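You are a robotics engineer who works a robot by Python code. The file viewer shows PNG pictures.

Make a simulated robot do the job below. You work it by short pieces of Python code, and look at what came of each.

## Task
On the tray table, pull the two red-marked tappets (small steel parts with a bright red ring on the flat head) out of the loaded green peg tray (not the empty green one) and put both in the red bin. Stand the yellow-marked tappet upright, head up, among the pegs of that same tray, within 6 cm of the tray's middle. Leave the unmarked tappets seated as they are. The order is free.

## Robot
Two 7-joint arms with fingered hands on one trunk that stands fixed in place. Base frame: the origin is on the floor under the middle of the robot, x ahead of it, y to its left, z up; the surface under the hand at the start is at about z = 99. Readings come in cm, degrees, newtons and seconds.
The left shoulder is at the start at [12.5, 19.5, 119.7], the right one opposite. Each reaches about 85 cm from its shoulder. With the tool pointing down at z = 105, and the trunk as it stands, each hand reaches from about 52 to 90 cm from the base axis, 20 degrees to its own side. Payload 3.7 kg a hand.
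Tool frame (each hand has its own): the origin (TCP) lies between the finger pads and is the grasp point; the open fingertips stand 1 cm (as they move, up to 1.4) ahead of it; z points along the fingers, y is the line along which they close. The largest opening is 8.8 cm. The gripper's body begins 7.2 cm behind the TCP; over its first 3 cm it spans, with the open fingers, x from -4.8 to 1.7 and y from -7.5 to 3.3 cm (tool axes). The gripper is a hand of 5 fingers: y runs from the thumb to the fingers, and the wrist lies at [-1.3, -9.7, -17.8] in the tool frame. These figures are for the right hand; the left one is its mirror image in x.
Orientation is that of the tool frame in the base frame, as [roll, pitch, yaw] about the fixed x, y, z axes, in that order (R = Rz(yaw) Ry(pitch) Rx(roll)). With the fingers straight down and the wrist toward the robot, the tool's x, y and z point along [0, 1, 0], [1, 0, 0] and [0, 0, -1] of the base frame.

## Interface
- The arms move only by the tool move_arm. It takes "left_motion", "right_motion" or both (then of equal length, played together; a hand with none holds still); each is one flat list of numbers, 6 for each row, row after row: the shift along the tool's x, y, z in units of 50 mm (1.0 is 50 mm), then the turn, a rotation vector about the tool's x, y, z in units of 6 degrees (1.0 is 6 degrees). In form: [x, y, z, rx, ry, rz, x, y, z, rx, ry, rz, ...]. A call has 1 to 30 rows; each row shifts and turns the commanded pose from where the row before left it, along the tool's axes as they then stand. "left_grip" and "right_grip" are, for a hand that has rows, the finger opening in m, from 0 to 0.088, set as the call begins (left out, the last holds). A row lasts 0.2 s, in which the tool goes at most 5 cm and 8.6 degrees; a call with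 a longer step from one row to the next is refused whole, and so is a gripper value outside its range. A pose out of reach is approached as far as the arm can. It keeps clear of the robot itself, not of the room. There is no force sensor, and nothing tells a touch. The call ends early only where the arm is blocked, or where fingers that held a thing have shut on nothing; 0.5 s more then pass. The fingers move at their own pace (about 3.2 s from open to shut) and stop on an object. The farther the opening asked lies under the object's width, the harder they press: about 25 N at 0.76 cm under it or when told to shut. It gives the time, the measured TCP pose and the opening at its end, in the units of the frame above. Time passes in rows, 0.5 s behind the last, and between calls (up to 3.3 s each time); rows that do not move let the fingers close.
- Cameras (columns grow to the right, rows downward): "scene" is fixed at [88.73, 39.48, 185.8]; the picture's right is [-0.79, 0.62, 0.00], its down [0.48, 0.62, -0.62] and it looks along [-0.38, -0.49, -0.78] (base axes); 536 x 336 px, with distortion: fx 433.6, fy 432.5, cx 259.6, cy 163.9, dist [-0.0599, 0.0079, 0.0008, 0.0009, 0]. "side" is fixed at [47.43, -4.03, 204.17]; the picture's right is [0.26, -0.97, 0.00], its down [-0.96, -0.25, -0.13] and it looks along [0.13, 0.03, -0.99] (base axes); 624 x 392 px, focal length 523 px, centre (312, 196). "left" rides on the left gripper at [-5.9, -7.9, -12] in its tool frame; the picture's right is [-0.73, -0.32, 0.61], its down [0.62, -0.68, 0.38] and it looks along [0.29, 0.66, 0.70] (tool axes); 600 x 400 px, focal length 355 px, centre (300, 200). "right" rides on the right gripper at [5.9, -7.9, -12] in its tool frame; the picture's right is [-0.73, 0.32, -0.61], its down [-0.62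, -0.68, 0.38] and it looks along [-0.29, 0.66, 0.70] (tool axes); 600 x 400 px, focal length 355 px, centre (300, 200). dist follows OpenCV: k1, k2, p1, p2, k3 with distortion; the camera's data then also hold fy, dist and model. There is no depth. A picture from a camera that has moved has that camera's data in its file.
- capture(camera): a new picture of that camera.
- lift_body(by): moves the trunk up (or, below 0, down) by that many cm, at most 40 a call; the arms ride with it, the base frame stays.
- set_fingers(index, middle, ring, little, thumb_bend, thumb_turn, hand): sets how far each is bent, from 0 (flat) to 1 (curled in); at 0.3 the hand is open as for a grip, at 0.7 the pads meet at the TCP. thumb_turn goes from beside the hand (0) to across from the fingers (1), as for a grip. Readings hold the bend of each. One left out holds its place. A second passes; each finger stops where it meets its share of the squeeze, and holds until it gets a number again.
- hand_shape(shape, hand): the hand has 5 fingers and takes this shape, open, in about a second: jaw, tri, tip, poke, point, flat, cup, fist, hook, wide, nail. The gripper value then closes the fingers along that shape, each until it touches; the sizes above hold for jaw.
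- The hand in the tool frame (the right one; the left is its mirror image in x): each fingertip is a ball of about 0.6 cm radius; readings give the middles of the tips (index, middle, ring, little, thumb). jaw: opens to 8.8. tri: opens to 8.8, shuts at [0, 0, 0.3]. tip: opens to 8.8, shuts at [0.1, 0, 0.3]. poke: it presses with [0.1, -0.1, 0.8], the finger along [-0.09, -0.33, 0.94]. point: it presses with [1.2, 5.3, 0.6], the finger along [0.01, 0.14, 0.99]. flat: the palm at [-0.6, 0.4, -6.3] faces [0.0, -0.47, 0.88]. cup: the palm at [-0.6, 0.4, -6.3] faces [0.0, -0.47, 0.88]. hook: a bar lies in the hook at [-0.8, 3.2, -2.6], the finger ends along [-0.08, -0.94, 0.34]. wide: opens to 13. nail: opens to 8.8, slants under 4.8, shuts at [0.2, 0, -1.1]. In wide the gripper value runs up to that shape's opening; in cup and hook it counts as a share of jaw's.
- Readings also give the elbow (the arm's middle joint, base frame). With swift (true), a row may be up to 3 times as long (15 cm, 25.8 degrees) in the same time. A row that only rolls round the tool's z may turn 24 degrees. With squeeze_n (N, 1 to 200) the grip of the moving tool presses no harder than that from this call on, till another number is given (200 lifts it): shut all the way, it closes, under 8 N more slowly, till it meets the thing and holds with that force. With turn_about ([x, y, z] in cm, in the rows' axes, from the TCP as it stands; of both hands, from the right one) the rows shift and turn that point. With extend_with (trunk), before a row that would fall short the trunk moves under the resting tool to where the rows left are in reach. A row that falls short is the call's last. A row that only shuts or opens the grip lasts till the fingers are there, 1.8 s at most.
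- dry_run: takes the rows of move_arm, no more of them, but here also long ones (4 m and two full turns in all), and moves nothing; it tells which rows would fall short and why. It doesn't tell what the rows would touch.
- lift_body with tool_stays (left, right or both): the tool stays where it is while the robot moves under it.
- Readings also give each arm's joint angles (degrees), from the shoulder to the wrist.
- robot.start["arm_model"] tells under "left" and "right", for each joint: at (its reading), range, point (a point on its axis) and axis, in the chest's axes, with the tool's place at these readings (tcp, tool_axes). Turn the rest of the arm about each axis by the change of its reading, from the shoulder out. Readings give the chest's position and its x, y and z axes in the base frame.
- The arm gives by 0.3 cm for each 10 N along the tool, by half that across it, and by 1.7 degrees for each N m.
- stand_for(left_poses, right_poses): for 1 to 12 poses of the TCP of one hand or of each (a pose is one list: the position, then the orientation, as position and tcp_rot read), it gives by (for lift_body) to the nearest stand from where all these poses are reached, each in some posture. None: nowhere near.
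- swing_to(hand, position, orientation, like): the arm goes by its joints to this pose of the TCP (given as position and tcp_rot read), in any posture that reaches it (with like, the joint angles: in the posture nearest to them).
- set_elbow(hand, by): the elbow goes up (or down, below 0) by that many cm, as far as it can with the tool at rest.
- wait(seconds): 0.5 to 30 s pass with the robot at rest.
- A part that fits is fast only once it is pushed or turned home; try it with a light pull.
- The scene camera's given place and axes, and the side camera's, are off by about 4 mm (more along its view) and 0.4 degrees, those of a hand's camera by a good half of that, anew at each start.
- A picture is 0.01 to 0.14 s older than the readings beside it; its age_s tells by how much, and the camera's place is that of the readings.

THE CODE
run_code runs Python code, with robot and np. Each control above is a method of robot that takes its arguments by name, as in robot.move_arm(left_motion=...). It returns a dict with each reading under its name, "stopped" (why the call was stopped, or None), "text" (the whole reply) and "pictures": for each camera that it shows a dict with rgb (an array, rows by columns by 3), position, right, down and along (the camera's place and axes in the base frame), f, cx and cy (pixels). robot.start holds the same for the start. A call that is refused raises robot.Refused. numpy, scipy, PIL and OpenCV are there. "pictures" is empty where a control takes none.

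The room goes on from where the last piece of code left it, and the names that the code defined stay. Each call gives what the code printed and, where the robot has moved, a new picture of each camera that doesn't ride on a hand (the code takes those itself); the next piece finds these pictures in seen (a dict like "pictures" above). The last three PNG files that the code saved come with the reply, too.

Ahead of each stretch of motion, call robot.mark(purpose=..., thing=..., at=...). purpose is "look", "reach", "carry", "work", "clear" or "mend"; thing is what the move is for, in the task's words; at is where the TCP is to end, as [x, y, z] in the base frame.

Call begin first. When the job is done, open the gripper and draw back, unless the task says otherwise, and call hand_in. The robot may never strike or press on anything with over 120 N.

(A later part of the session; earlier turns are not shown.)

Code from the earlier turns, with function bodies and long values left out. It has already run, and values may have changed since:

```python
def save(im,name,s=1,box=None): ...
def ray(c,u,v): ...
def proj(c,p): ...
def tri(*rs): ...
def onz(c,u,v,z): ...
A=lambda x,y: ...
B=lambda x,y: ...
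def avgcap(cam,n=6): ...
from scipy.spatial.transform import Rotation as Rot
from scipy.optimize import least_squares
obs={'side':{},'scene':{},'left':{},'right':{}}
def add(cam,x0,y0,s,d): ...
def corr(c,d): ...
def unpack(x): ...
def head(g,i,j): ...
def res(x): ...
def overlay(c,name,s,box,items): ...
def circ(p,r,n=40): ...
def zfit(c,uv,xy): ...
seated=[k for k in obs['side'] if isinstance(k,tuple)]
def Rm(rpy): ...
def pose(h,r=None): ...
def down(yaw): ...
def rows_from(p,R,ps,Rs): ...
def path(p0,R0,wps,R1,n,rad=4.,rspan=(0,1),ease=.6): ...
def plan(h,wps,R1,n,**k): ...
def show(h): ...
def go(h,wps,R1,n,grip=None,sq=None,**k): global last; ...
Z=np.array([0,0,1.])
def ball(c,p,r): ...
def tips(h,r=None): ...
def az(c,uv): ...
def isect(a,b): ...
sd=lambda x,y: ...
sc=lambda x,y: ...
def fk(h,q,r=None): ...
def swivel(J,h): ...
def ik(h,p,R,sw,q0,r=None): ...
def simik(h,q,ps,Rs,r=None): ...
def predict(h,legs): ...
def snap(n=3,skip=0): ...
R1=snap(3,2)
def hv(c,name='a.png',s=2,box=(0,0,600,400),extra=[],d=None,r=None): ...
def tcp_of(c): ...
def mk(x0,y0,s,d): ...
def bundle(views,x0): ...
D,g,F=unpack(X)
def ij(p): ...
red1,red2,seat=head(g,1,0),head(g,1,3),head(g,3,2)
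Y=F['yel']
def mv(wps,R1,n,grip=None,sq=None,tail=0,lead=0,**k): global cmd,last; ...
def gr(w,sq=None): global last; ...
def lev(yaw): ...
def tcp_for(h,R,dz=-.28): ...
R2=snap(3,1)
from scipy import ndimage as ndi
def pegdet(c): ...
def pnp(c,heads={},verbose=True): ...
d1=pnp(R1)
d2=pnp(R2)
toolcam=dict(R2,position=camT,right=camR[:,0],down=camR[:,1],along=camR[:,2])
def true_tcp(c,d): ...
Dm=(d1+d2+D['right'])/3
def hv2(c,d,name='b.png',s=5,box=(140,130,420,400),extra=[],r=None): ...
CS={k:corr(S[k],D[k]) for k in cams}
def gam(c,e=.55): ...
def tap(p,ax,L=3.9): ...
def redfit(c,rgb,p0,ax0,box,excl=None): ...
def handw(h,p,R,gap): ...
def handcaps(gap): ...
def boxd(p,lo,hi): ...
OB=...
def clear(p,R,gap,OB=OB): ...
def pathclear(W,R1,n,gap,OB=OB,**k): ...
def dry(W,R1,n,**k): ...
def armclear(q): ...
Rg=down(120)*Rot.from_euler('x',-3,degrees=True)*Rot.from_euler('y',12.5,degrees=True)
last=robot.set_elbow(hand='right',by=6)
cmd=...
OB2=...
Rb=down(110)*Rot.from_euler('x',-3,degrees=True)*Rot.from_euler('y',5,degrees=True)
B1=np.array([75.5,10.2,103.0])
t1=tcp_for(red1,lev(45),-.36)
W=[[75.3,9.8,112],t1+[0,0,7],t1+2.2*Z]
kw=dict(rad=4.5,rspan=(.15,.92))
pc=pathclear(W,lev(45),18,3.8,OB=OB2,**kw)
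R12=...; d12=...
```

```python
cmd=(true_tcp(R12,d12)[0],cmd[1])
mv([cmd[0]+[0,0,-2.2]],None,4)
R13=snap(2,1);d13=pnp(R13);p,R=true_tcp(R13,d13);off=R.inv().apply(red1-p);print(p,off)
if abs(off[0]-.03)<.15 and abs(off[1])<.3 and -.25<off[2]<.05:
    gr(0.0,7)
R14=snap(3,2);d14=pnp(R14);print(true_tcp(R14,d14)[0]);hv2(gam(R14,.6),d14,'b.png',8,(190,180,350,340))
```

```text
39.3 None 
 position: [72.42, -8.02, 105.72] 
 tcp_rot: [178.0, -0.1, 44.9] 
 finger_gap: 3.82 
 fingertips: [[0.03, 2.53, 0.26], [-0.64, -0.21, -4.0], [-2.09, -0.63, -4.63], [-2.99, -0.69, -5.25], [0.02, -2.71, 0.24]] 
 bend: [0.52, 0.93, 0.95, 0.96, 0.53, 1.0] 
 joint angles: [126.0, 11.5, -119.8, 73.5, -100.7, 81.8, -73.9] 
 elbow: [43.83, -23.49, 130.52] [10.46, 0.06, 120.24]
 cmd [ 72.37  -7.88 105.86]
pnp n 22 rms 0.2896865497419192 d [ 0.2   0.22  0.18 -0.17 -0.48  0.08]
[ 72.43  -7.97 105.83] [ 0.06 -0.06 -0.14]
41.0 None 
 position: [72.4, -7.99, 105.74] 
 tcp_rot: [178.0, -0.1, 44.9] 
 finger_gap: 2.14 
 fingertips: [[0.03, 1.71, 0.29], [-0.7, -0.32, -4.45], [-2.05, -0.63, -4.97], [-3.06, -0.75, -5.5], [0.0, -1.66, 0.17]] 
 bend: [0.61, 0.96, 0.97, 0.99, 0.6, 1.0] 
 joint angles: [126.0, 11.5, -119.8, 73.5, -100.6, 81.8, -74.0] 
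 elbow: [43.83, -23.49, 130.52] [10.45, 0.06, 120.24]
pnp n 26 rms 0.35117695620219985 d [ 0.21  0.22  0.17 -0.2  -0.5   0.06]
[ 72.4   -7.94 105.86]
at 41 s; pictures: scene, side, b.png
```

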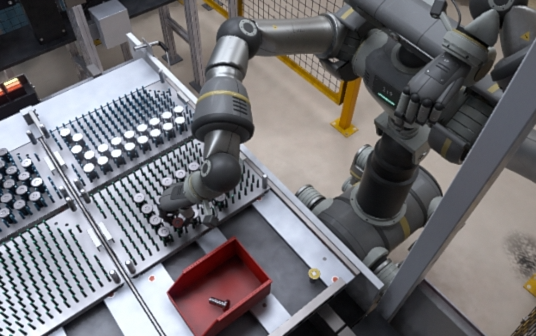

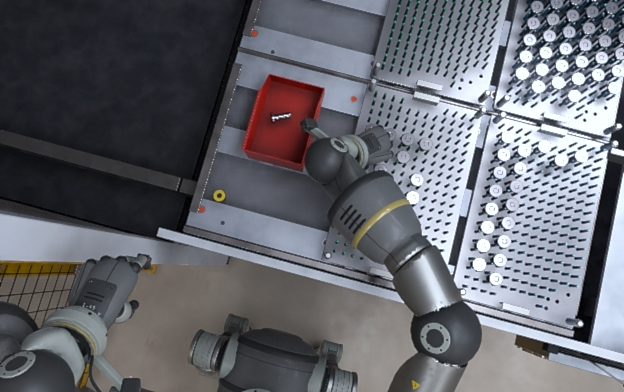

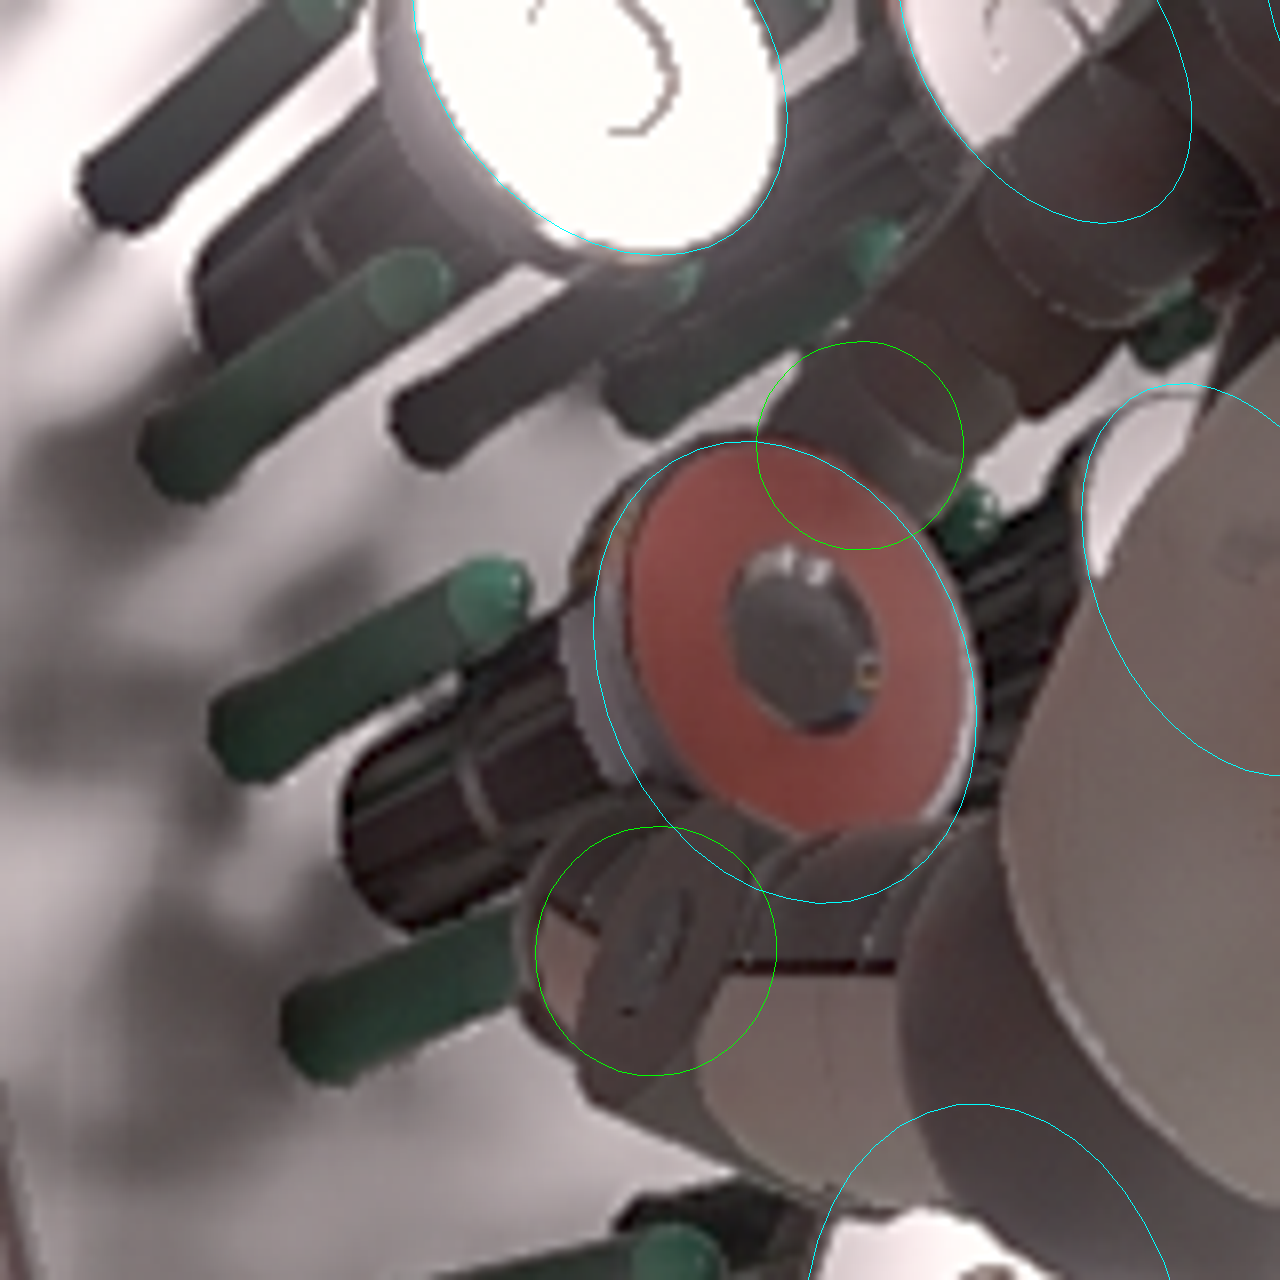

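```python
robot.mark(purpose='work',thing='second red-marked tappet',at=[float(v) for v in cmd[0]+4.5*Z])
mv([cmd[0]+4.5*Z],None,6)
seated.remove((1,0))
R15=snap(1);hv2(gam(R15,.6),Dm,'a.png',8,(190,180,350,340))
B2=np.array([71.5,8.7,105.0]);W=[[72.37,-7.88,113],[71.5,8.7,113.3],B2]
kw=dict(rad=3.5,rspan=(.05,.8))
pc=pathclear(W,lev(95),22,3.4,OB=OB2,**kw);print(pc)
if not last['stopped'] and last['right_finger_gap']>1.9 and min(pc.values())>.6 and dry(W,lev(95),22,**kw):
    robot.mark(purpose='carry',thing='second red-marked tappet',at=[float(v) for v in B2])
    mv(W,lev(95),22,**kw)
    R16=snap(2);hv2(gam(R16,.6),Dm,'b.png',8,(190,180,350,340));save(gam(R16,.7)['rgb'],'c.png',2)
```

```text
42.6 None 
 position: [72.57, -7.8, 110.16] 
 tcp_rot: [178.0, -0.2, 44.9] 
 finger_gap: 2.14 
 fingertips: [[0.02, 1.58, 0.28], [-0.75, -0.22, -4.97], [-2.06, -0.5, -5.44], [-3.08, -0.51, -5.95], [0.0, -1.66, 0.17]] 
 bend: [0.61, 1.0, 1.0, 1.0, 0.6, 1.0] 
 joint angles: [129.2, 11.2, -117.7, 71.2, -98.2, 84.6, -78.1] 
 elbow: [43.3, -23.42, 132.09] [10.45, 0.06, 120.24]
 cmd [ 72.37  -7.88 110.36]
{'binwall': 1.3, 'lip': 1.3, 'tray': 7.45, 'heads': 3.62, 'pegs': 4.52, 'plateF': 6.55, 'plateN': 3.47, 'binL': 4.41, 'binN': 1.12, 'binF': 7.03, 'floor': 3.22}
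every row is in reach
47.5 None 
 position: [71.49, 8.5, 104.99] 
 tcp_rot: [177.9, 0.3, 95.0] 
 finger_gap: 2.14 
 fingertips: [[0.02, 1.58, 0.28], [-0.75, -0.22, -4.97], [-2.06, -0.5, -5.44], [-3.08, -0.51, -5.95], [0.0, -1.66, 0.17]] 
 bend: [0.61, 1.0, 1.0, 1.0, 0.6, 1.0] 
 joint angles: [120.7, 3.8, -110.9, 71.4, -105.7, 59.8, -108.7] 
 elbow: [45.26, -18.83, 128.37] [10.46, 0.06, 120.24]
 cmd [ 71.5   8.7 105. ]
at 47 s; pictures: scene, side, a.png, b.png, c.png
```

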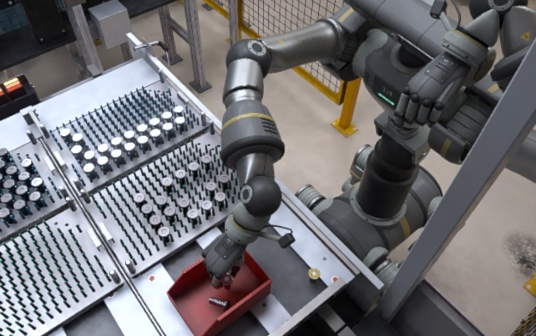

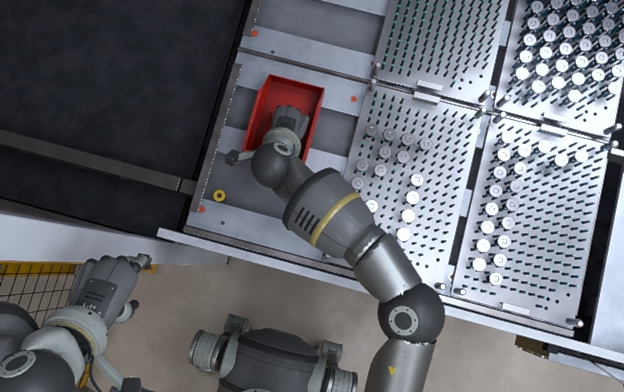

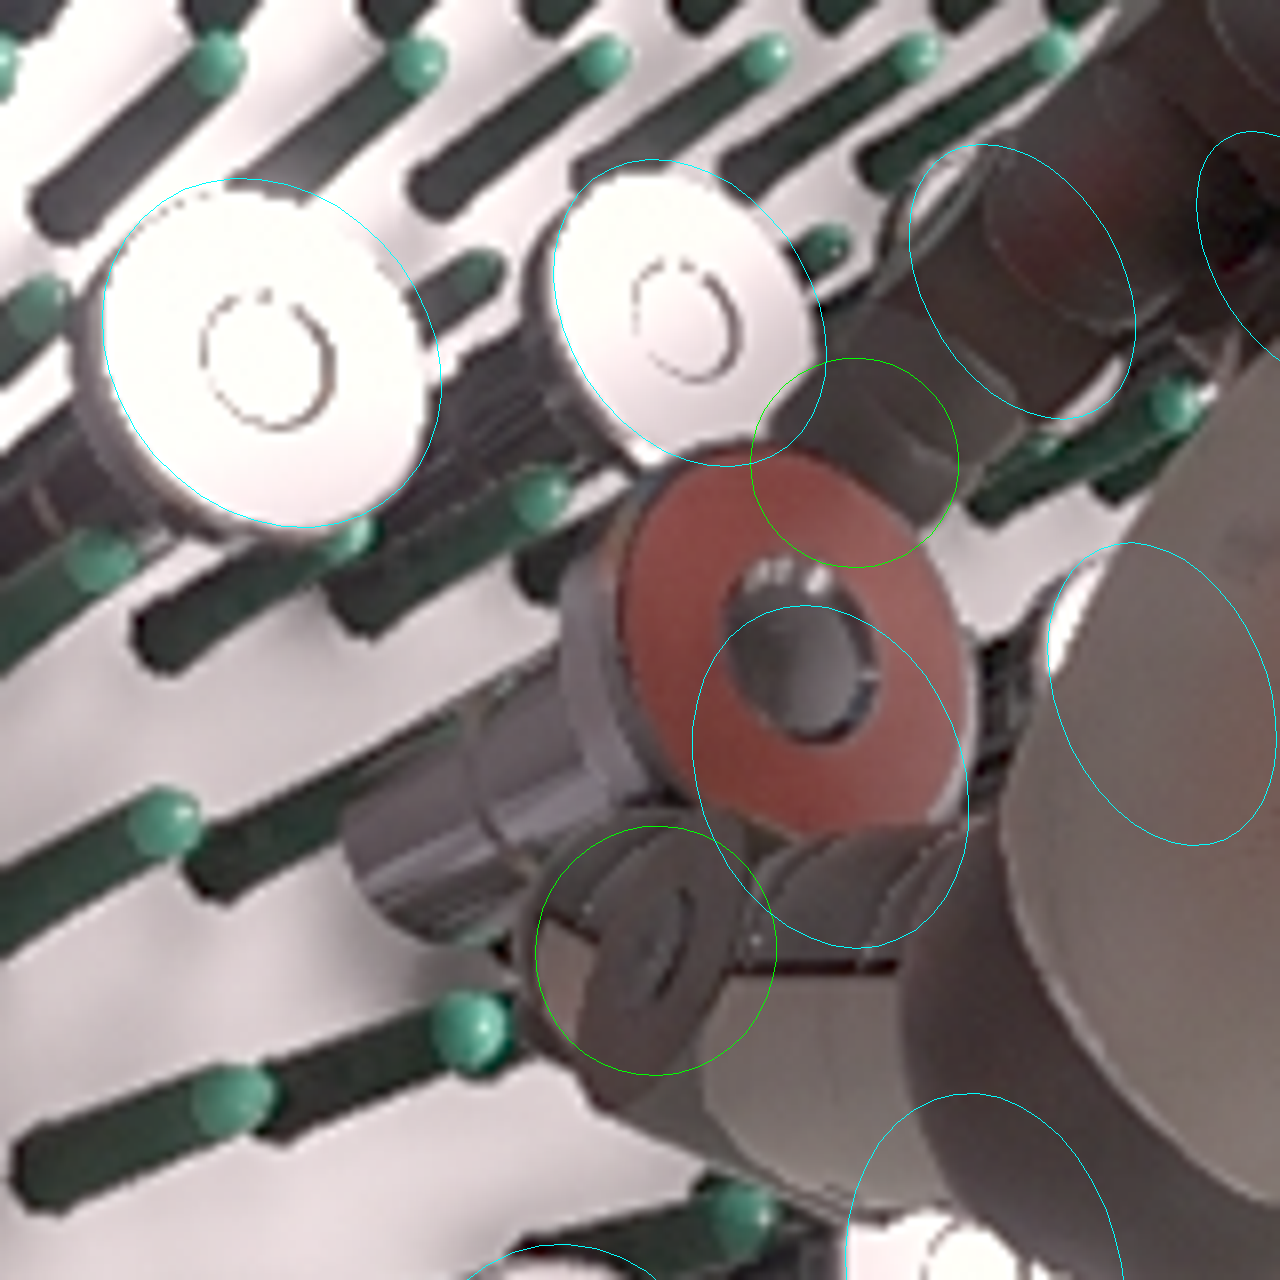

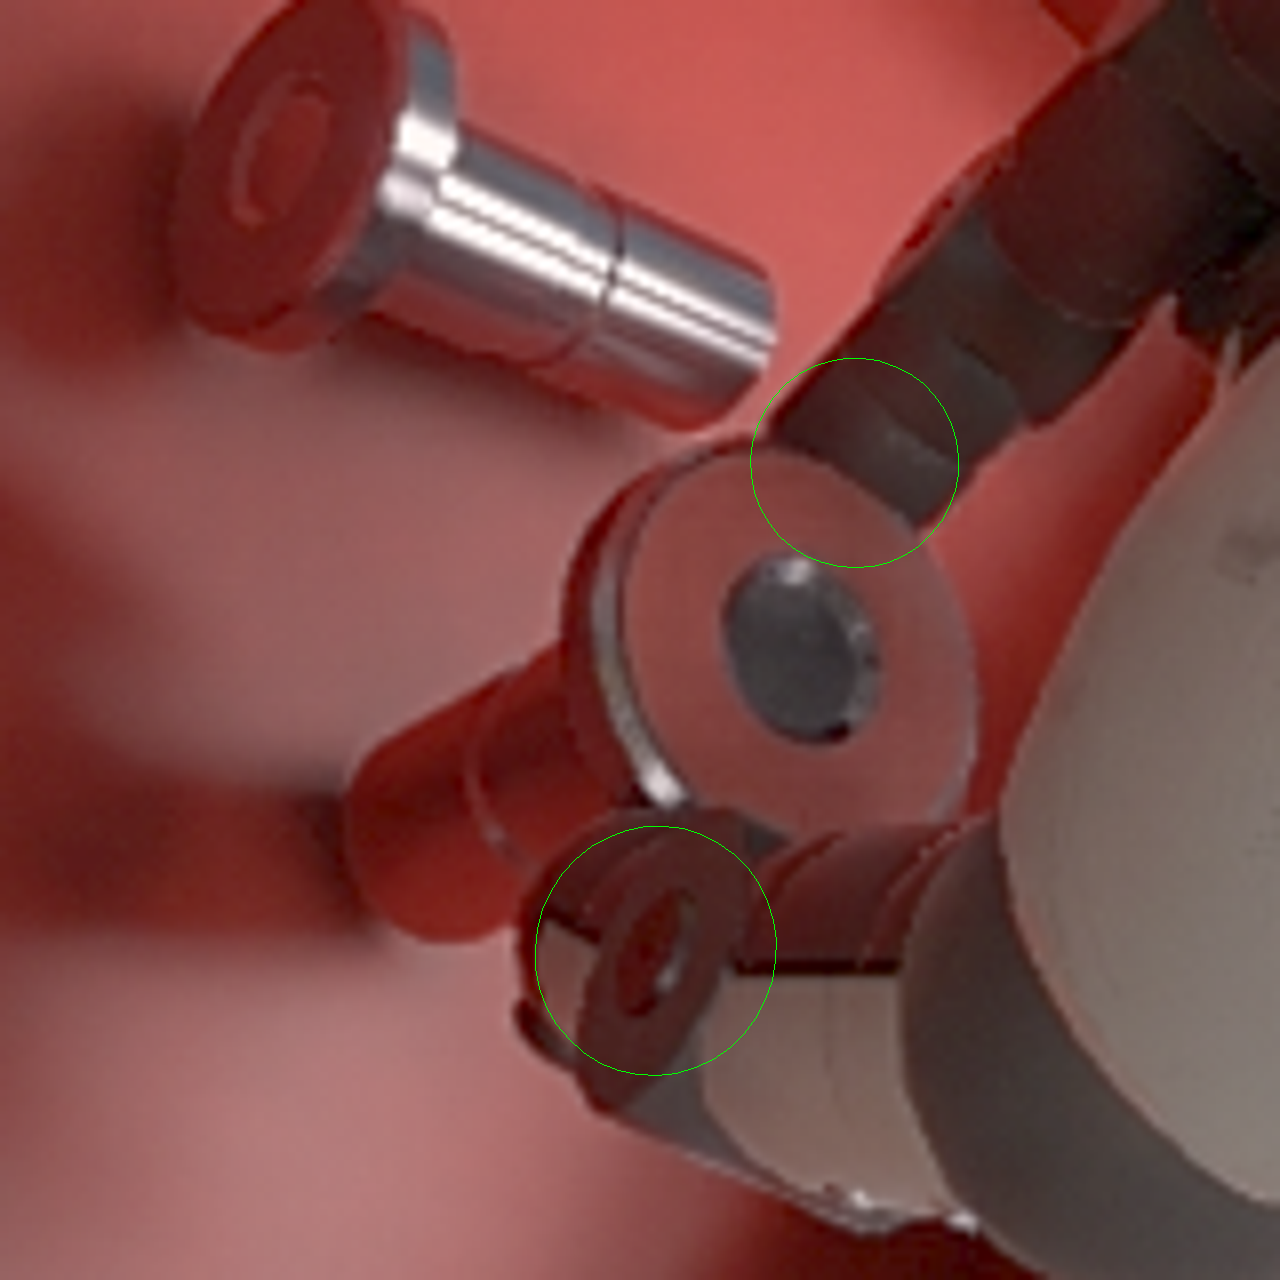

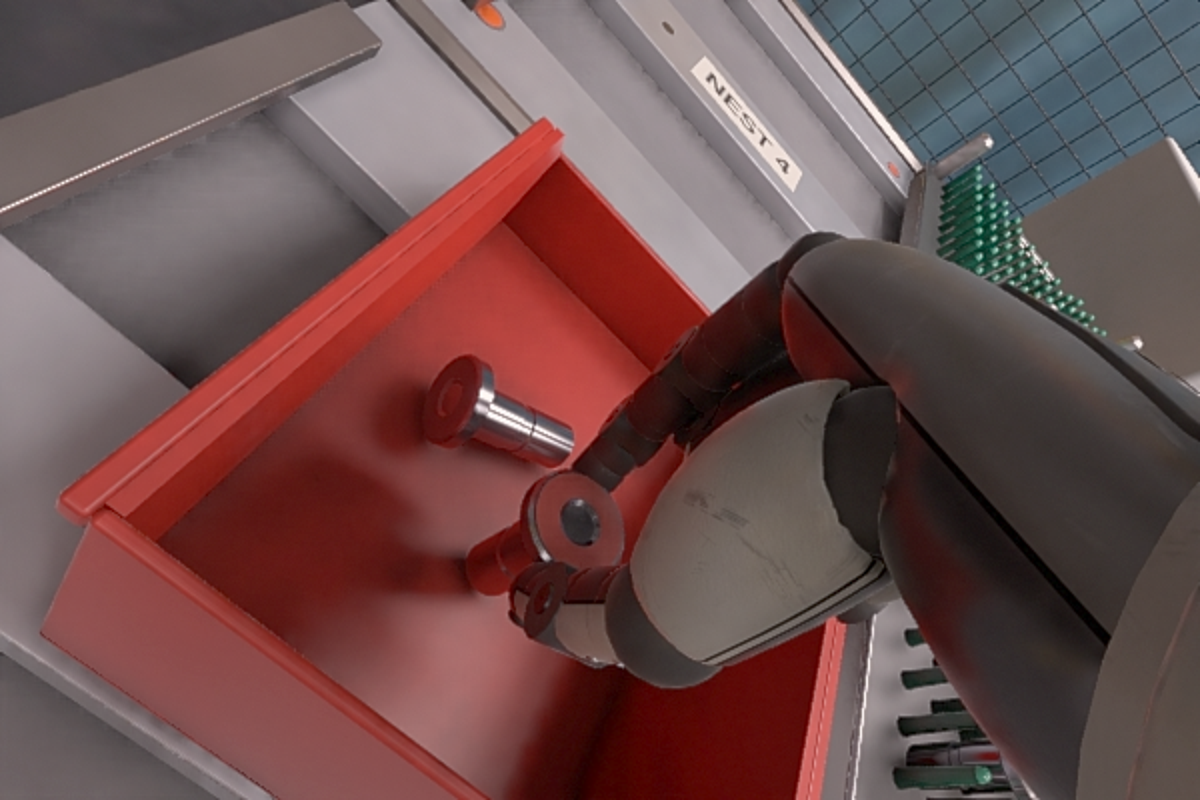

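```python
OB3=dict(OB2,post=([39.5,28.2,0],[44.8,32.5,220]),rail=([52,20.5,100],[86,23,102.6]),front=([45,-70,95],[49.3,26,103]),plate0=([49,-30,98],[55.4,22,100.6]),pin=([49.8,-6.6,100],[51.2,-5.2,106.6]),lhand=([28,9,135.8],[44,22.5,160]))
ty=tcp_for(Y,lev(110),-.38)+lev(110).apply([0,-.08,0])
W=[[71.5,8.7,111.5],ty+[0,0,8.8],ty+2.6*Z]
kw=dict(rad=4,rspan=(.15,.9))
pc=pathclear(W,lev(110),16,4.0,OB=OB3,**kw);print(pc,clear(ty,lev(110),4,OB3))
if min(pc.values())>.6 and dry(W,lev(110),16,**kw):
    robot.mark(purpose='clear',thing='second red-marked tappet',at=[71.5,8.7,105.0])
    gr(.038)
    R17=snap(1);save(gam(R17,.7)['rgb'],'c.png',2)
    robot.mark(purpose='reach',thing='yellow-marked tappet',at=[float(v) for v in ty])
    mv(W,lev(110),16,**kw)
    R18=snap(3,1);print(true_tcp(R18,Dm)[0]);hv2(gam(R18,.7),Dm,'a.png',2,(0,0,600,400),extra=tap(Y,-Z)+[(circ(F['dot2'],.6),'cyan')]);hv2(gam(R18,.7),Dm,'b.png',8,(170,200,330,360),extra=tap(Y,-Z))
```

```text
{'binwall': 1.38, 'lip': 1.38, 'tray': 11.23, 'heads': 11.42, 'pegs': 11.67, 'plateF': 6.47, 'plateN': 3.71, 'binL': 3.08, 'binN': 1.01, 'binF': 6.88, 'floor': 3.46, 'post': 6.3, 'rail': 2.55, 'front': 4.21, 'plate0': 3.71, 'pin': 18.17, 'lhand': 4.49} {'binwall': 12.26, 'lip': 12.26, 'tray': 19.0, 'heads': 19.58, 'pegs': 19.67, 'plateF': 19.87, 'plateN': 5.78, 'binL': 5.6, 'binN': 5.41, 'binF': 22.18, 'floor': 7.2, 'post': 6.39, 'rail': 1.27, 'front': 2.99, 'plate0': 1.11, 'pin': 17.75, 'lhand': 12.01}
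every row is in reach
49.2 None 
 position: [71.49, 8.5, 104.97] 
 tcp_rot: [177.9, 0.3, 95.0] 
 finger_gap: 3.81 
 fingertips: [[-0.03, 2.49, 0.42], [-0.83, -0.35, -4.05], [-2.12, -0.62, -4.67], [-3.11, -0.55, -5.26], [-0.07, -2.56, 0.32]] 
 bend: [0.53, 0.93, 0.95, 0.97, 0.53, 1.0] 
 joint angles: [120.7, 3.8, -110.9, 71.4, -105.7, 59.8, -108.6] 
 elbow: [44.52, -18.76, 127.72] [10.45, 0.06, 120.24]
52.9 None 
 position: [56.42, 17.62, 105.14] 
 tcp_rot: [178.1, 0.0, 110.1] 
 finger_gap: 3.83 
 fingertips: [[-0.03, 2.49, 0.42], [-0.83, -0.35, -4.05], [-2.12, -0.62, -4.67], [-2.99, -0.63, -5.18], [-0.07, -2.56, 0.32]] 
 bend: [0.53, 0.93, 0.95, 0.96, 0.53, 1.0] 
 joint angles: [126.5, -0.2, -107.7, 95.4, -110.0, 62.3, -94.6] 
 elbow: [43.51, -16.47, 130.92] [10.57, -0.03, 120.2]
 cmd [ 56.38  17.57 105.25]
[ 56.32  17.67 105.17]
at 53 s; pictures: scene, side, c.png, a.png, b.png
```

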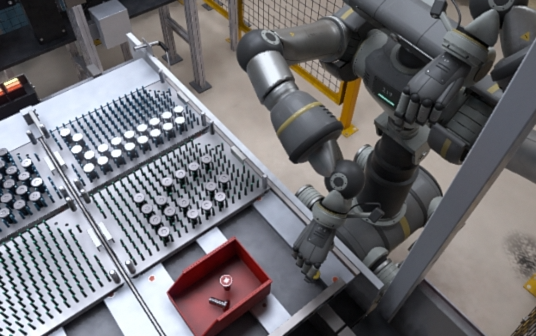

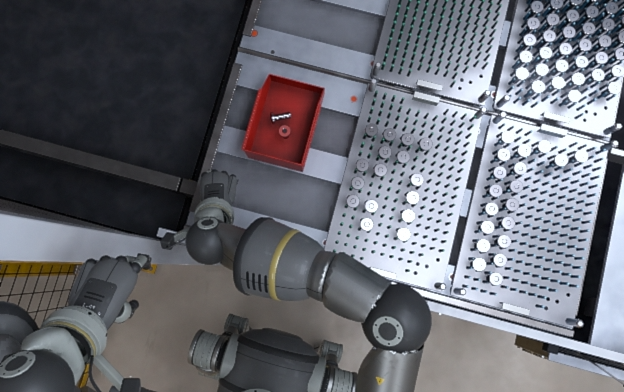

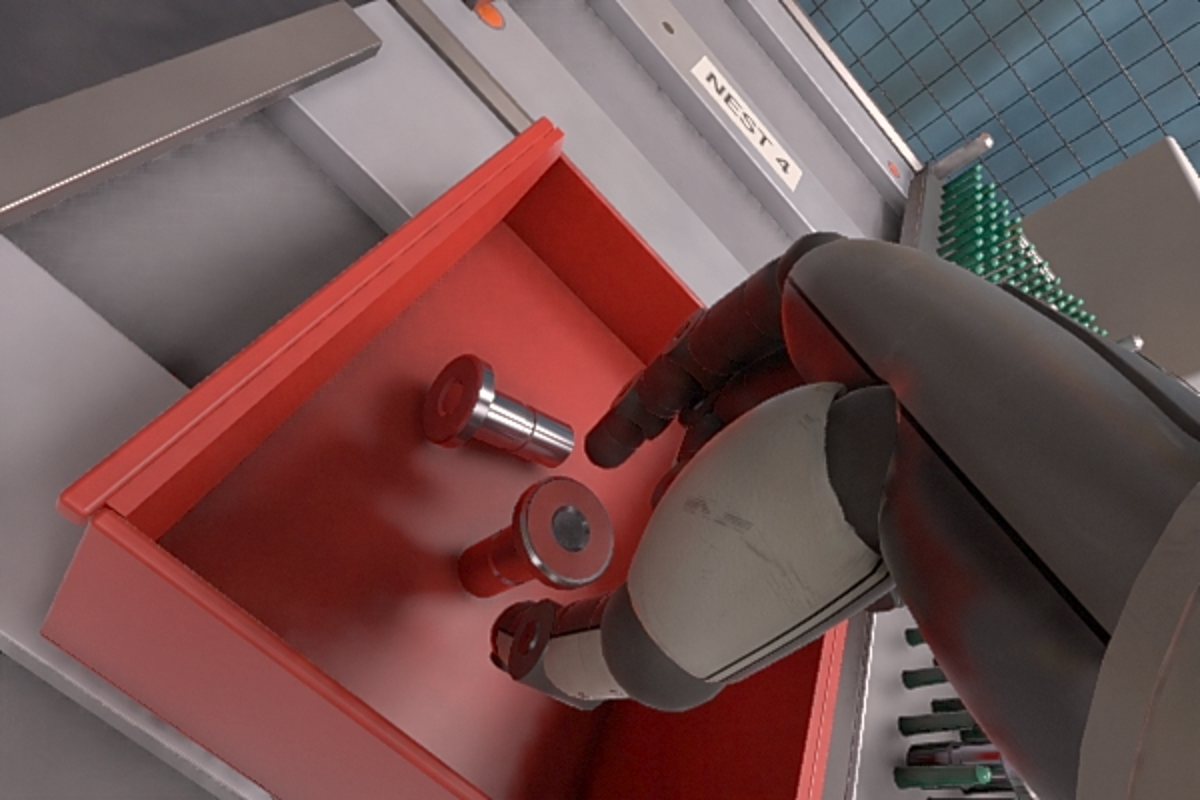

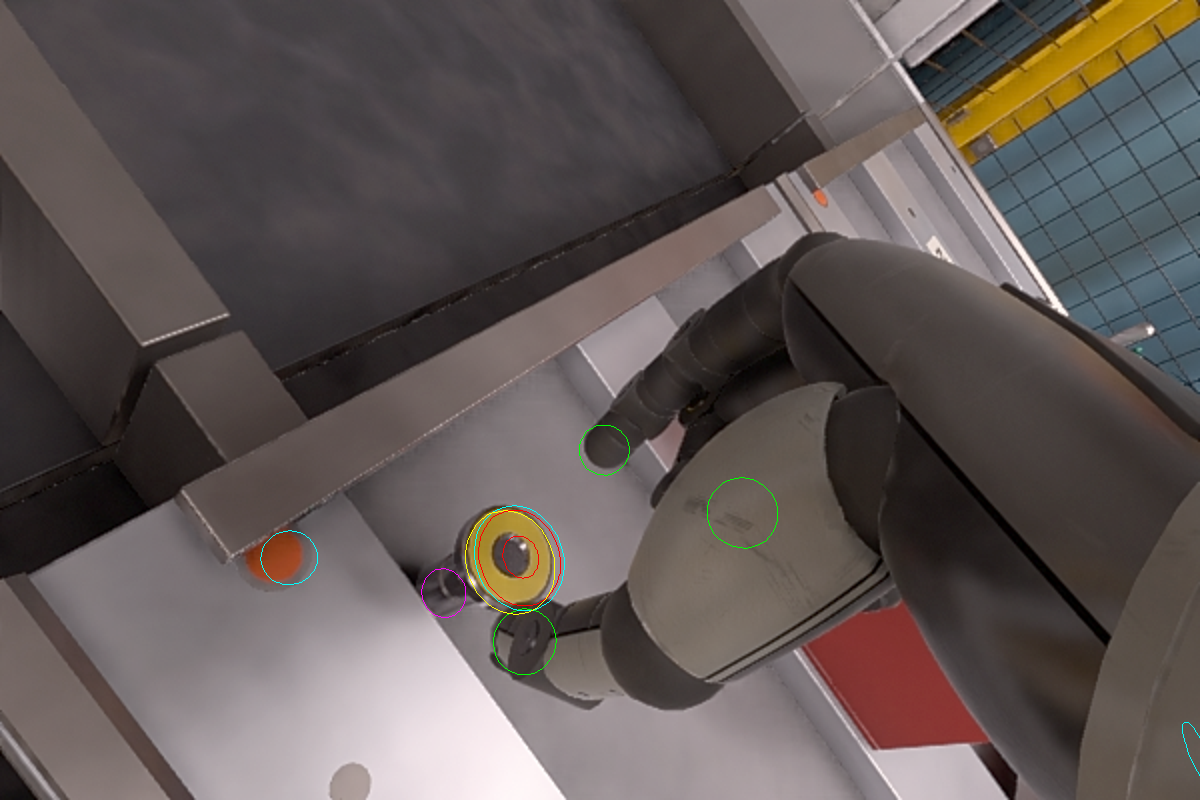

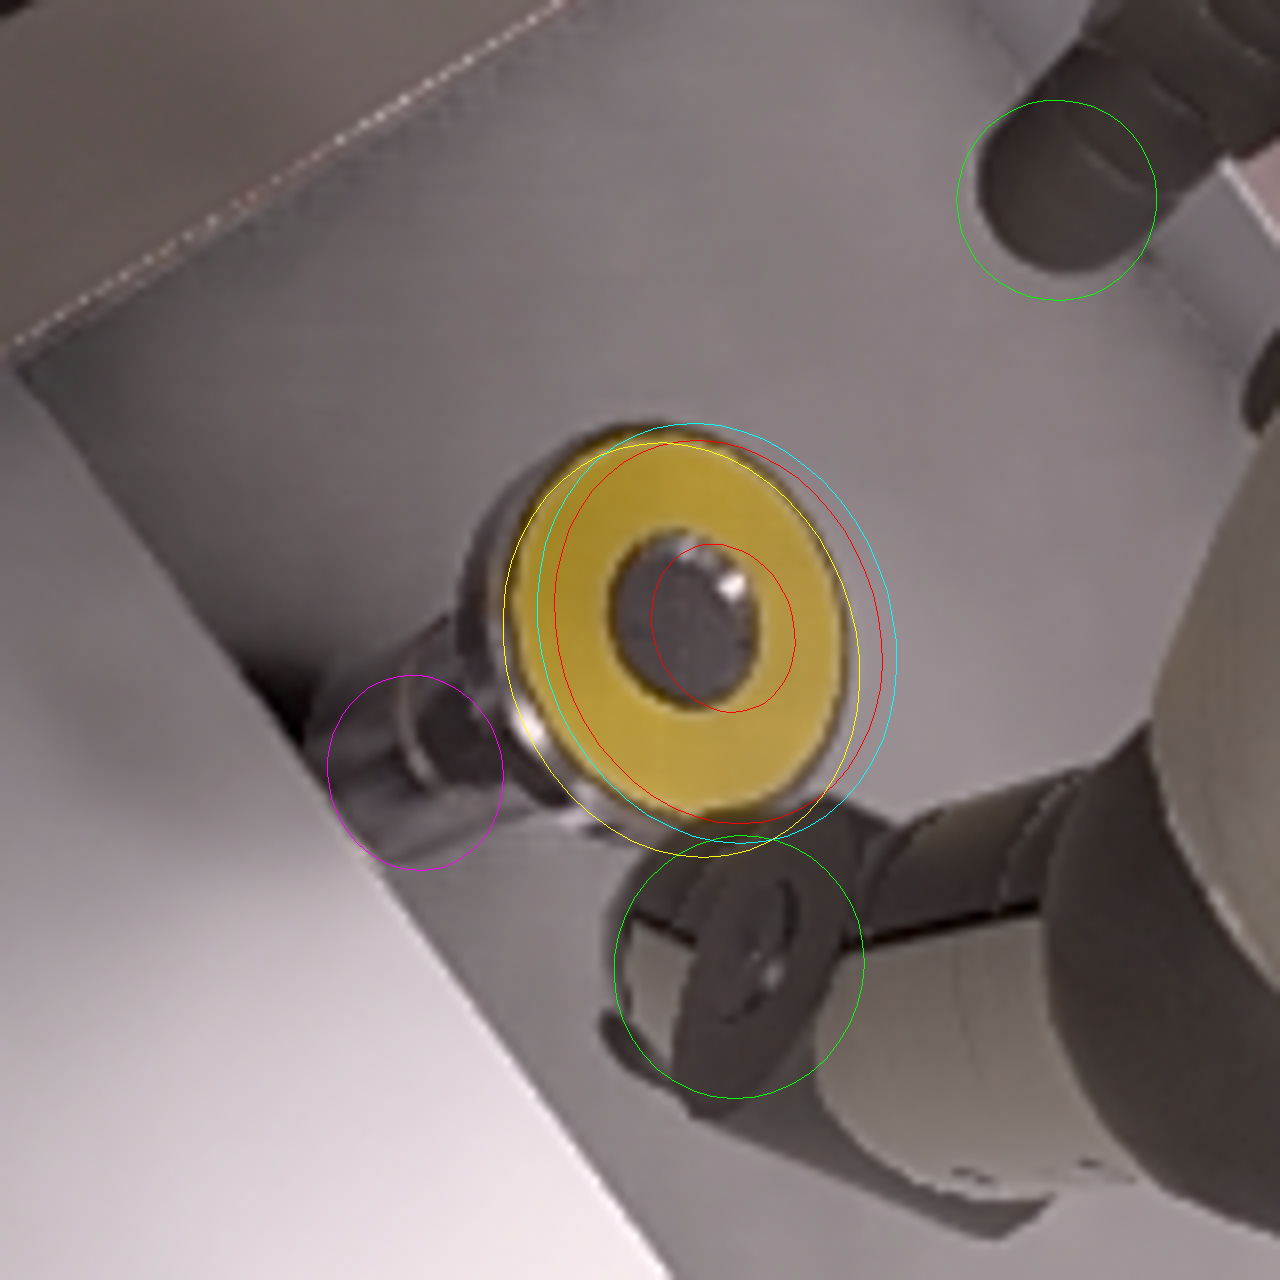

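```python
def ringfit(cc,rgb,p0,col,n=Z,radii=None):
    im=rgb.astype(float);f=(im[...,0]-im[...,1]) if col=='r' else (im[...,1]-im[...,2])
    a=np.cross(n,[1,.1,0]);a/=np.linalg.norm(a);b=np.cross(n,a);rs=np.linspace(.2,1.45,126);E=[]
    for t in np.linspace(0,2*np.pi,72,endpoint=False):
        uv=proj(cc,p0+rs[:,None]*(a*np.cos(t)+b*np.sin(t)));v=ndi.map_coordinates(f,[uv[:,1]-.5,uv[:,0]-.5],order=1)
        m=np.median(v[50:72])
        if m<15: continue
        for sgn,lab in [(-1,0),(1,1)]:
            k=60
            while 0<k<125 and v[k]>.55*m:k+=sgn
            if 0<k<125:E.append((*uv[k],lab))
    E=np.array(E);rays=np.array([ray(cc,u,v)[1] for u,v,_ in E]);o=cc['position']
    def rr(p):
        t=((p-o)@n)/(rays@n);return np.linalg.norm(o+t[:,None]*rays-p,axis=1)
    lab=E[:,2].astype(int)
    if radii is None:
        s=least_squares(lambda x:rr(p0+x[0]*a+x[1]*b)-x[2:][lab],[0,0,.5,1.14],loss='cauchy',f_scale=.02);return p0+s.x[0]*a+s.x[1]*b,s.x[2:]
    s=least_squares(lambda x:rr(x[:3])-(radii+np.array([-1,1])*x[3])[lab],np.r_[p0,0],loss='cauchy',f_scale=.02);return s.x[:3],s.x[3]
np.set_printoptions(precision=3)
RR=[]
for c,d,h in [(R1,d1,red2),(R2,d2,red2),(R12,d12,red1),(R13,d13,red1)]:
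    p,r=ringfit(corr(c,d),c['rgb'],h,'r');RR.append(r);print(p-h,r)
radii=np.mean(RR,0)
c18=corr(R18,Dm);y0=onz(c18,170+683/8,200+621/8,Y[2]);print(y0)
print(ringfit(c18,R18['rgb'],y0,'y'),ringfit(c18,R18['rgb'],y0,'y',radii=radii))
print(tri(ray(c18,170+683/8,200+621/8),ray(CS['side'],*obs['side']['yel']),ray(CS['scene'],*obs['scene']['yel'])))
print('hole',onz(c18,175,391,100.55),F['hole'])
```

```text
[ 0.026 -0.003  0.   ] [0.519 1.126]
[0.022 0.005 0.   ] [0.523 1.124]
[-0.017  0.034  0.   ] [0.519 1.125]
[-0.016  0.026  0.   ] [0.521 1.125]
[ 56.193  17.807 102.774]
(array([ 56.209,  17.807, 102.774]), array([0.53 , 1.117])) (array([ 56.198,  17.81 , 102.79 ]), np.float64(-0.008817325351707476))
(array([ 56.374,  17.66 , 102.569]), [0.11, 0.05, 0.09])
hole [ 51.31  16.21 100.55] [ 51.512  15.91  100.528]
at 53 s; pictures: none, as the robot has not moved
```

```python
Y2=np.array([56.23,17.78,102.75]);cmd=(true_tcp(R18,Dm)[0],cmd[1])
want=np.array([.03,.04,-.14])
mv([Y2-lev(110).apply(want)],None,5)
R19=snap(3,1);c19=corr(R19,Dm);p,R=true_tcp(R19,Dm)
y1=ringfit(c19,R19['rgb'],p+R.apply(want),'y',radii=radii)[0];y1=ringfit(c19,R19['rgb'],y1,'y',radii=radii)[0]
off=R.inv().apply(y1-p);print(p,y1,off)
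hv2(gam(R19,.6),Dm,'a.png',8,(190,180,350,340),extra=tap(y1,-Z))
if np.all(np.abs(off-want)<[.13,.18,.13]):
    gr(0.,7)
    R20=snap(3,2);hv2(gam(R20,.6),Dm,'b.png',8,(190,180,350,340),extra=tap(y1,-Z))
```

```text
54.3 None 
 position: [56.29, 17.57, 102.59] 
 tcp_rot: [178.1, 0.0, 110.1] 
 finger_gap: 3.83 
 fingertips: [[-0.03, 2.49, 0.42], [-0.83, -0.35, -4.05], [-2.12, -0.62, -4.67], [-2.99, -0.63, -5.18], [-0.07, -2.56, 0.32]] 
 bend: [0.53, 0.93, 0.95, 0.96, 0.53, 1.0] 
 joint angles: [124.3, -0.8, -109.5, 95.9, -113.3, 61.5, -92.0] 
 elbow: [44.11, -16.34, 129.71] [10.56, -0.04, 120.2]
 cmd [ 56.207  17.74  102.609]
[ 56.195  17.676 102.748] [ 56.214  17.847 102.887] [ 0.154  0.082 -0.136]
56.0 None 
 position: [56.31, 17.58, 102.58] 
 tcp_rot: [178.1, 0.0, 110.1] 
 finger_gap: 2.02 
 fingertips: [[0.11, 1.58, 0.32], [-0.74, -0.24, -4.45], [-2.14, -0.64, -5.09], [-2.94, -0.59, -5.5], [-0.02, -1.65, 0.18]] 
 bend: [0.61, 0.97, 0.98, 0.99, 0.61, 1.0] 
 joint angles: [124.3, -0.8, -109.5, 95.9, -113.3, 61.5, -92.0] 
 elbow: [44.11, -16.34, 129.71] [10.57, -0.03, 120.2]
at 56 s; pictures: scene, side, a.png, b.png
```

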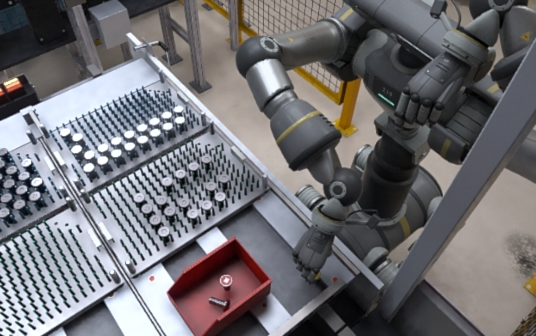

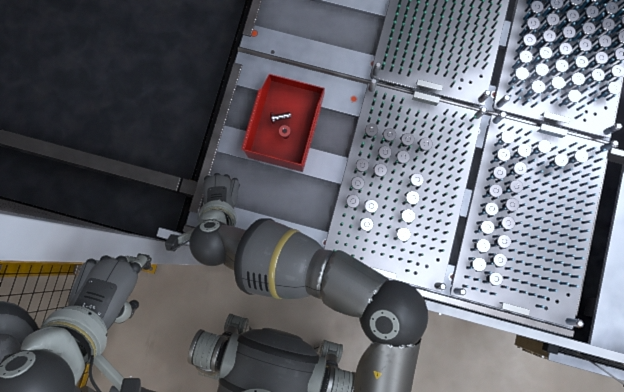

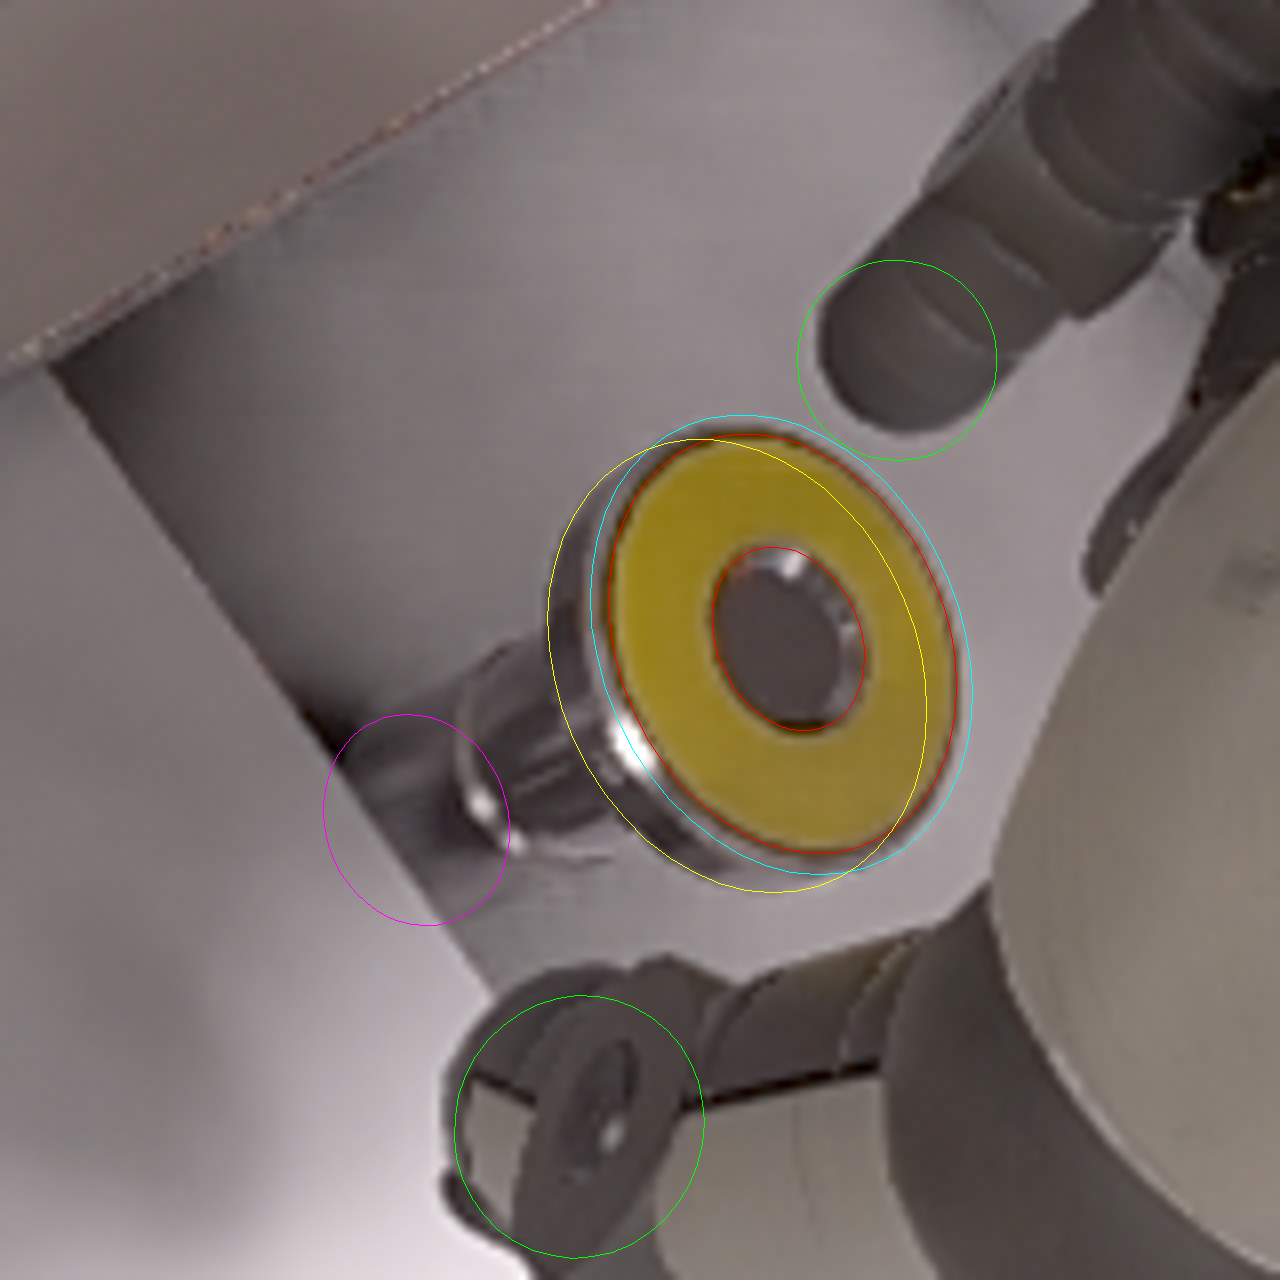

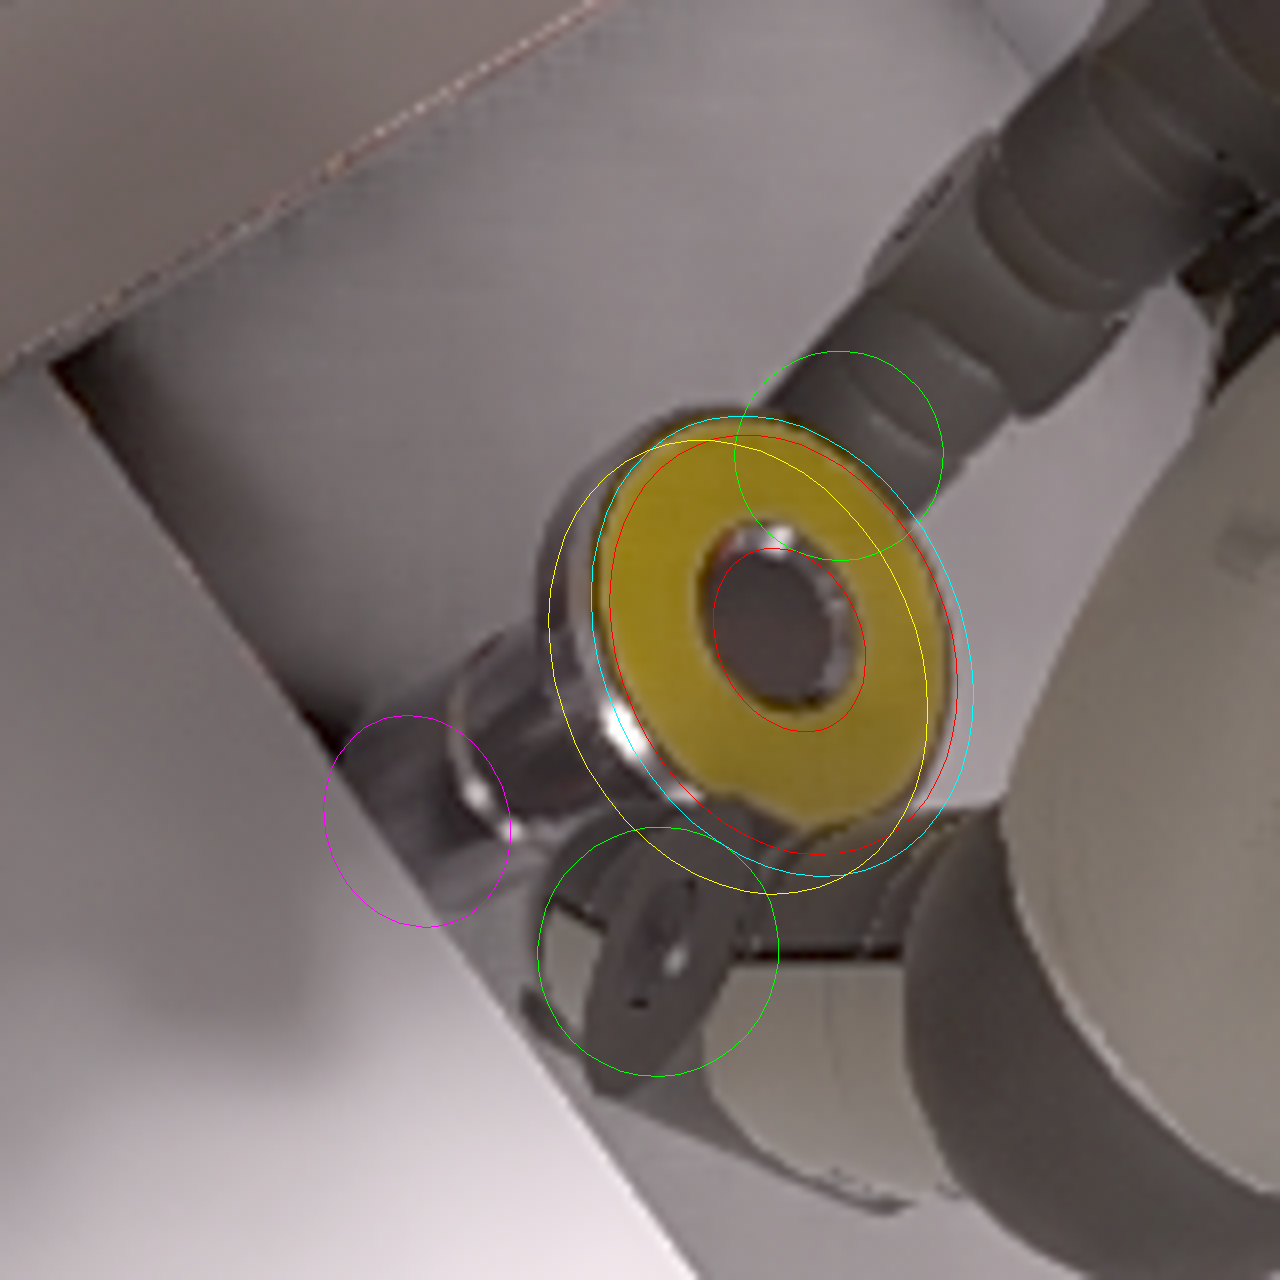

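```python
def inhand(c):
    tc=corr(dict(toolcam,rgb=c['rgb']),Dm);n=lev(0).inv().apply(Z);p=np.array([.15,.1,-.14])
    for i in range(2):p=ringfit(tc,c['rgb'],p,'y',n=n,radii=radii)[0]
    return p
h0=inhand(R20);print(h0)
ts=seat-lev(90).apply(h0)
robot.mark(purpose='carry',thing='yellow-marked tappet',at=[float(v) for v in ts])
mv([cmd[0]+[.3,0,5]],None,7)
R21=snap(2);h1=inhand(R21);print(h1);hv2(gam(R21,.6),Dm,'a.png',8,(190,180,350,340))
ts=seat-lev(90).apply(h1)
W=[[56.7,16,112.2],[ts[0],ts[1],112.2],ts+3.7*Z];kw=dict(rad=3,rspan=(.05,.9))
pc=pathclear(W,lev(90),27,2.4,OB=OB3,**kw);print(pc)
if not last['stopped'] and np.linalg.norm(h1-h0)<.15 and min(pc.values())>.6 and dry(W,lev(90),27,**kw):
    mv(W,lev(90),27,**kw)
    R22=snap(4,1);d22=pnp(R22);p,R=true_tcp(R22,d22);h2=inhand(R22);print(p,R.as_euler('xyz',degrees=True),h2)
    hv2(gam(R22,.6),d22,'b.png',8,(170,200,330,360),extra=tap(p+R.apply(h2),-Z)+[(circ(np.r_[seat[:2],105.7],.66),'white')])
```

```text
[ 0.289  0.104 -0.201]
57.8 None 
 position: [56.57, 17.5, 107.63] 
 tcp_rot: [178.1, 0.0, 110.1] 
 finger_gap: 1.98 
 fingertips: [[0.11, 1.58, 0.32], [-0.83, -0.16, -4.93], [-2.14, -0.4, -5.5], [-3.07, -0.47, -5.89], [0.07, -1.59, 0.18]] 
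 bend: [0.6, 1.0, 1.0, 1.0, 0.61, 1.0] 
 joint angles: [129.1, 0.3, -106.3, 94.6, -106.5, 62.8, -97.1] 
 elbow: [43.18, -16.96, 132.71] [10.56, -0.02, 120.2]
 cmd [ 56.507  17.74  107.609]
[ 0.304  0.187 -0.101]
{'binwall': 4.96, 'lip': 4.89, 'tray': 6.49, 'heads': 2.64, 'pegs': 3.54, 'plateF': 14.86, 'plateN': 8.12, 'binL': 6.94, 'binN': 4.84, 'binF': 19.86, 'floor': 9.93, 'post': 6.31, 'rail': 4.81, 'front': 6.45, 'plate0': 6.28, 'pin': 9.54, 'lhand': 3.27}
every row is in reach
63.6 None 
 position: [65.19, -15.77, 109.37] 
 tcp_rot: [177.8, -0.2, 90.0] 
 finger_gap: 2.0 
 fingertips: [[-0.06, 1.46, 0.38], [-0.67, -0.19, -4.86], [-2.14, -0.4, -5.5], [-3.07, -0.47, -5.89], [0.05, -1.67, 0.33]] 
 bend: [0.61, 1.0, 1.0, 1.0, 0.61, 1.0] 
 joint angles: [133.3, 44.4, -115.3, 106.9, -108.3, 61.6, -111.1] 
 elbow: [35.46, -41.09, 131.0] [10.6, 0.02, 120.27]
 cmd [ 65.03  -15.378 109.556]
pnp n 50 rms 0.594607235459885 d [ 0.185 -0.007  0.182 -0.44  -0.514 -0.013]
[ 65.172 -15.803 109.559] [178.038  -0.499  90.231] [ 0.309  0.07  -0.177]
at 64 s; pictures: scene, side, a.png, b.png
```

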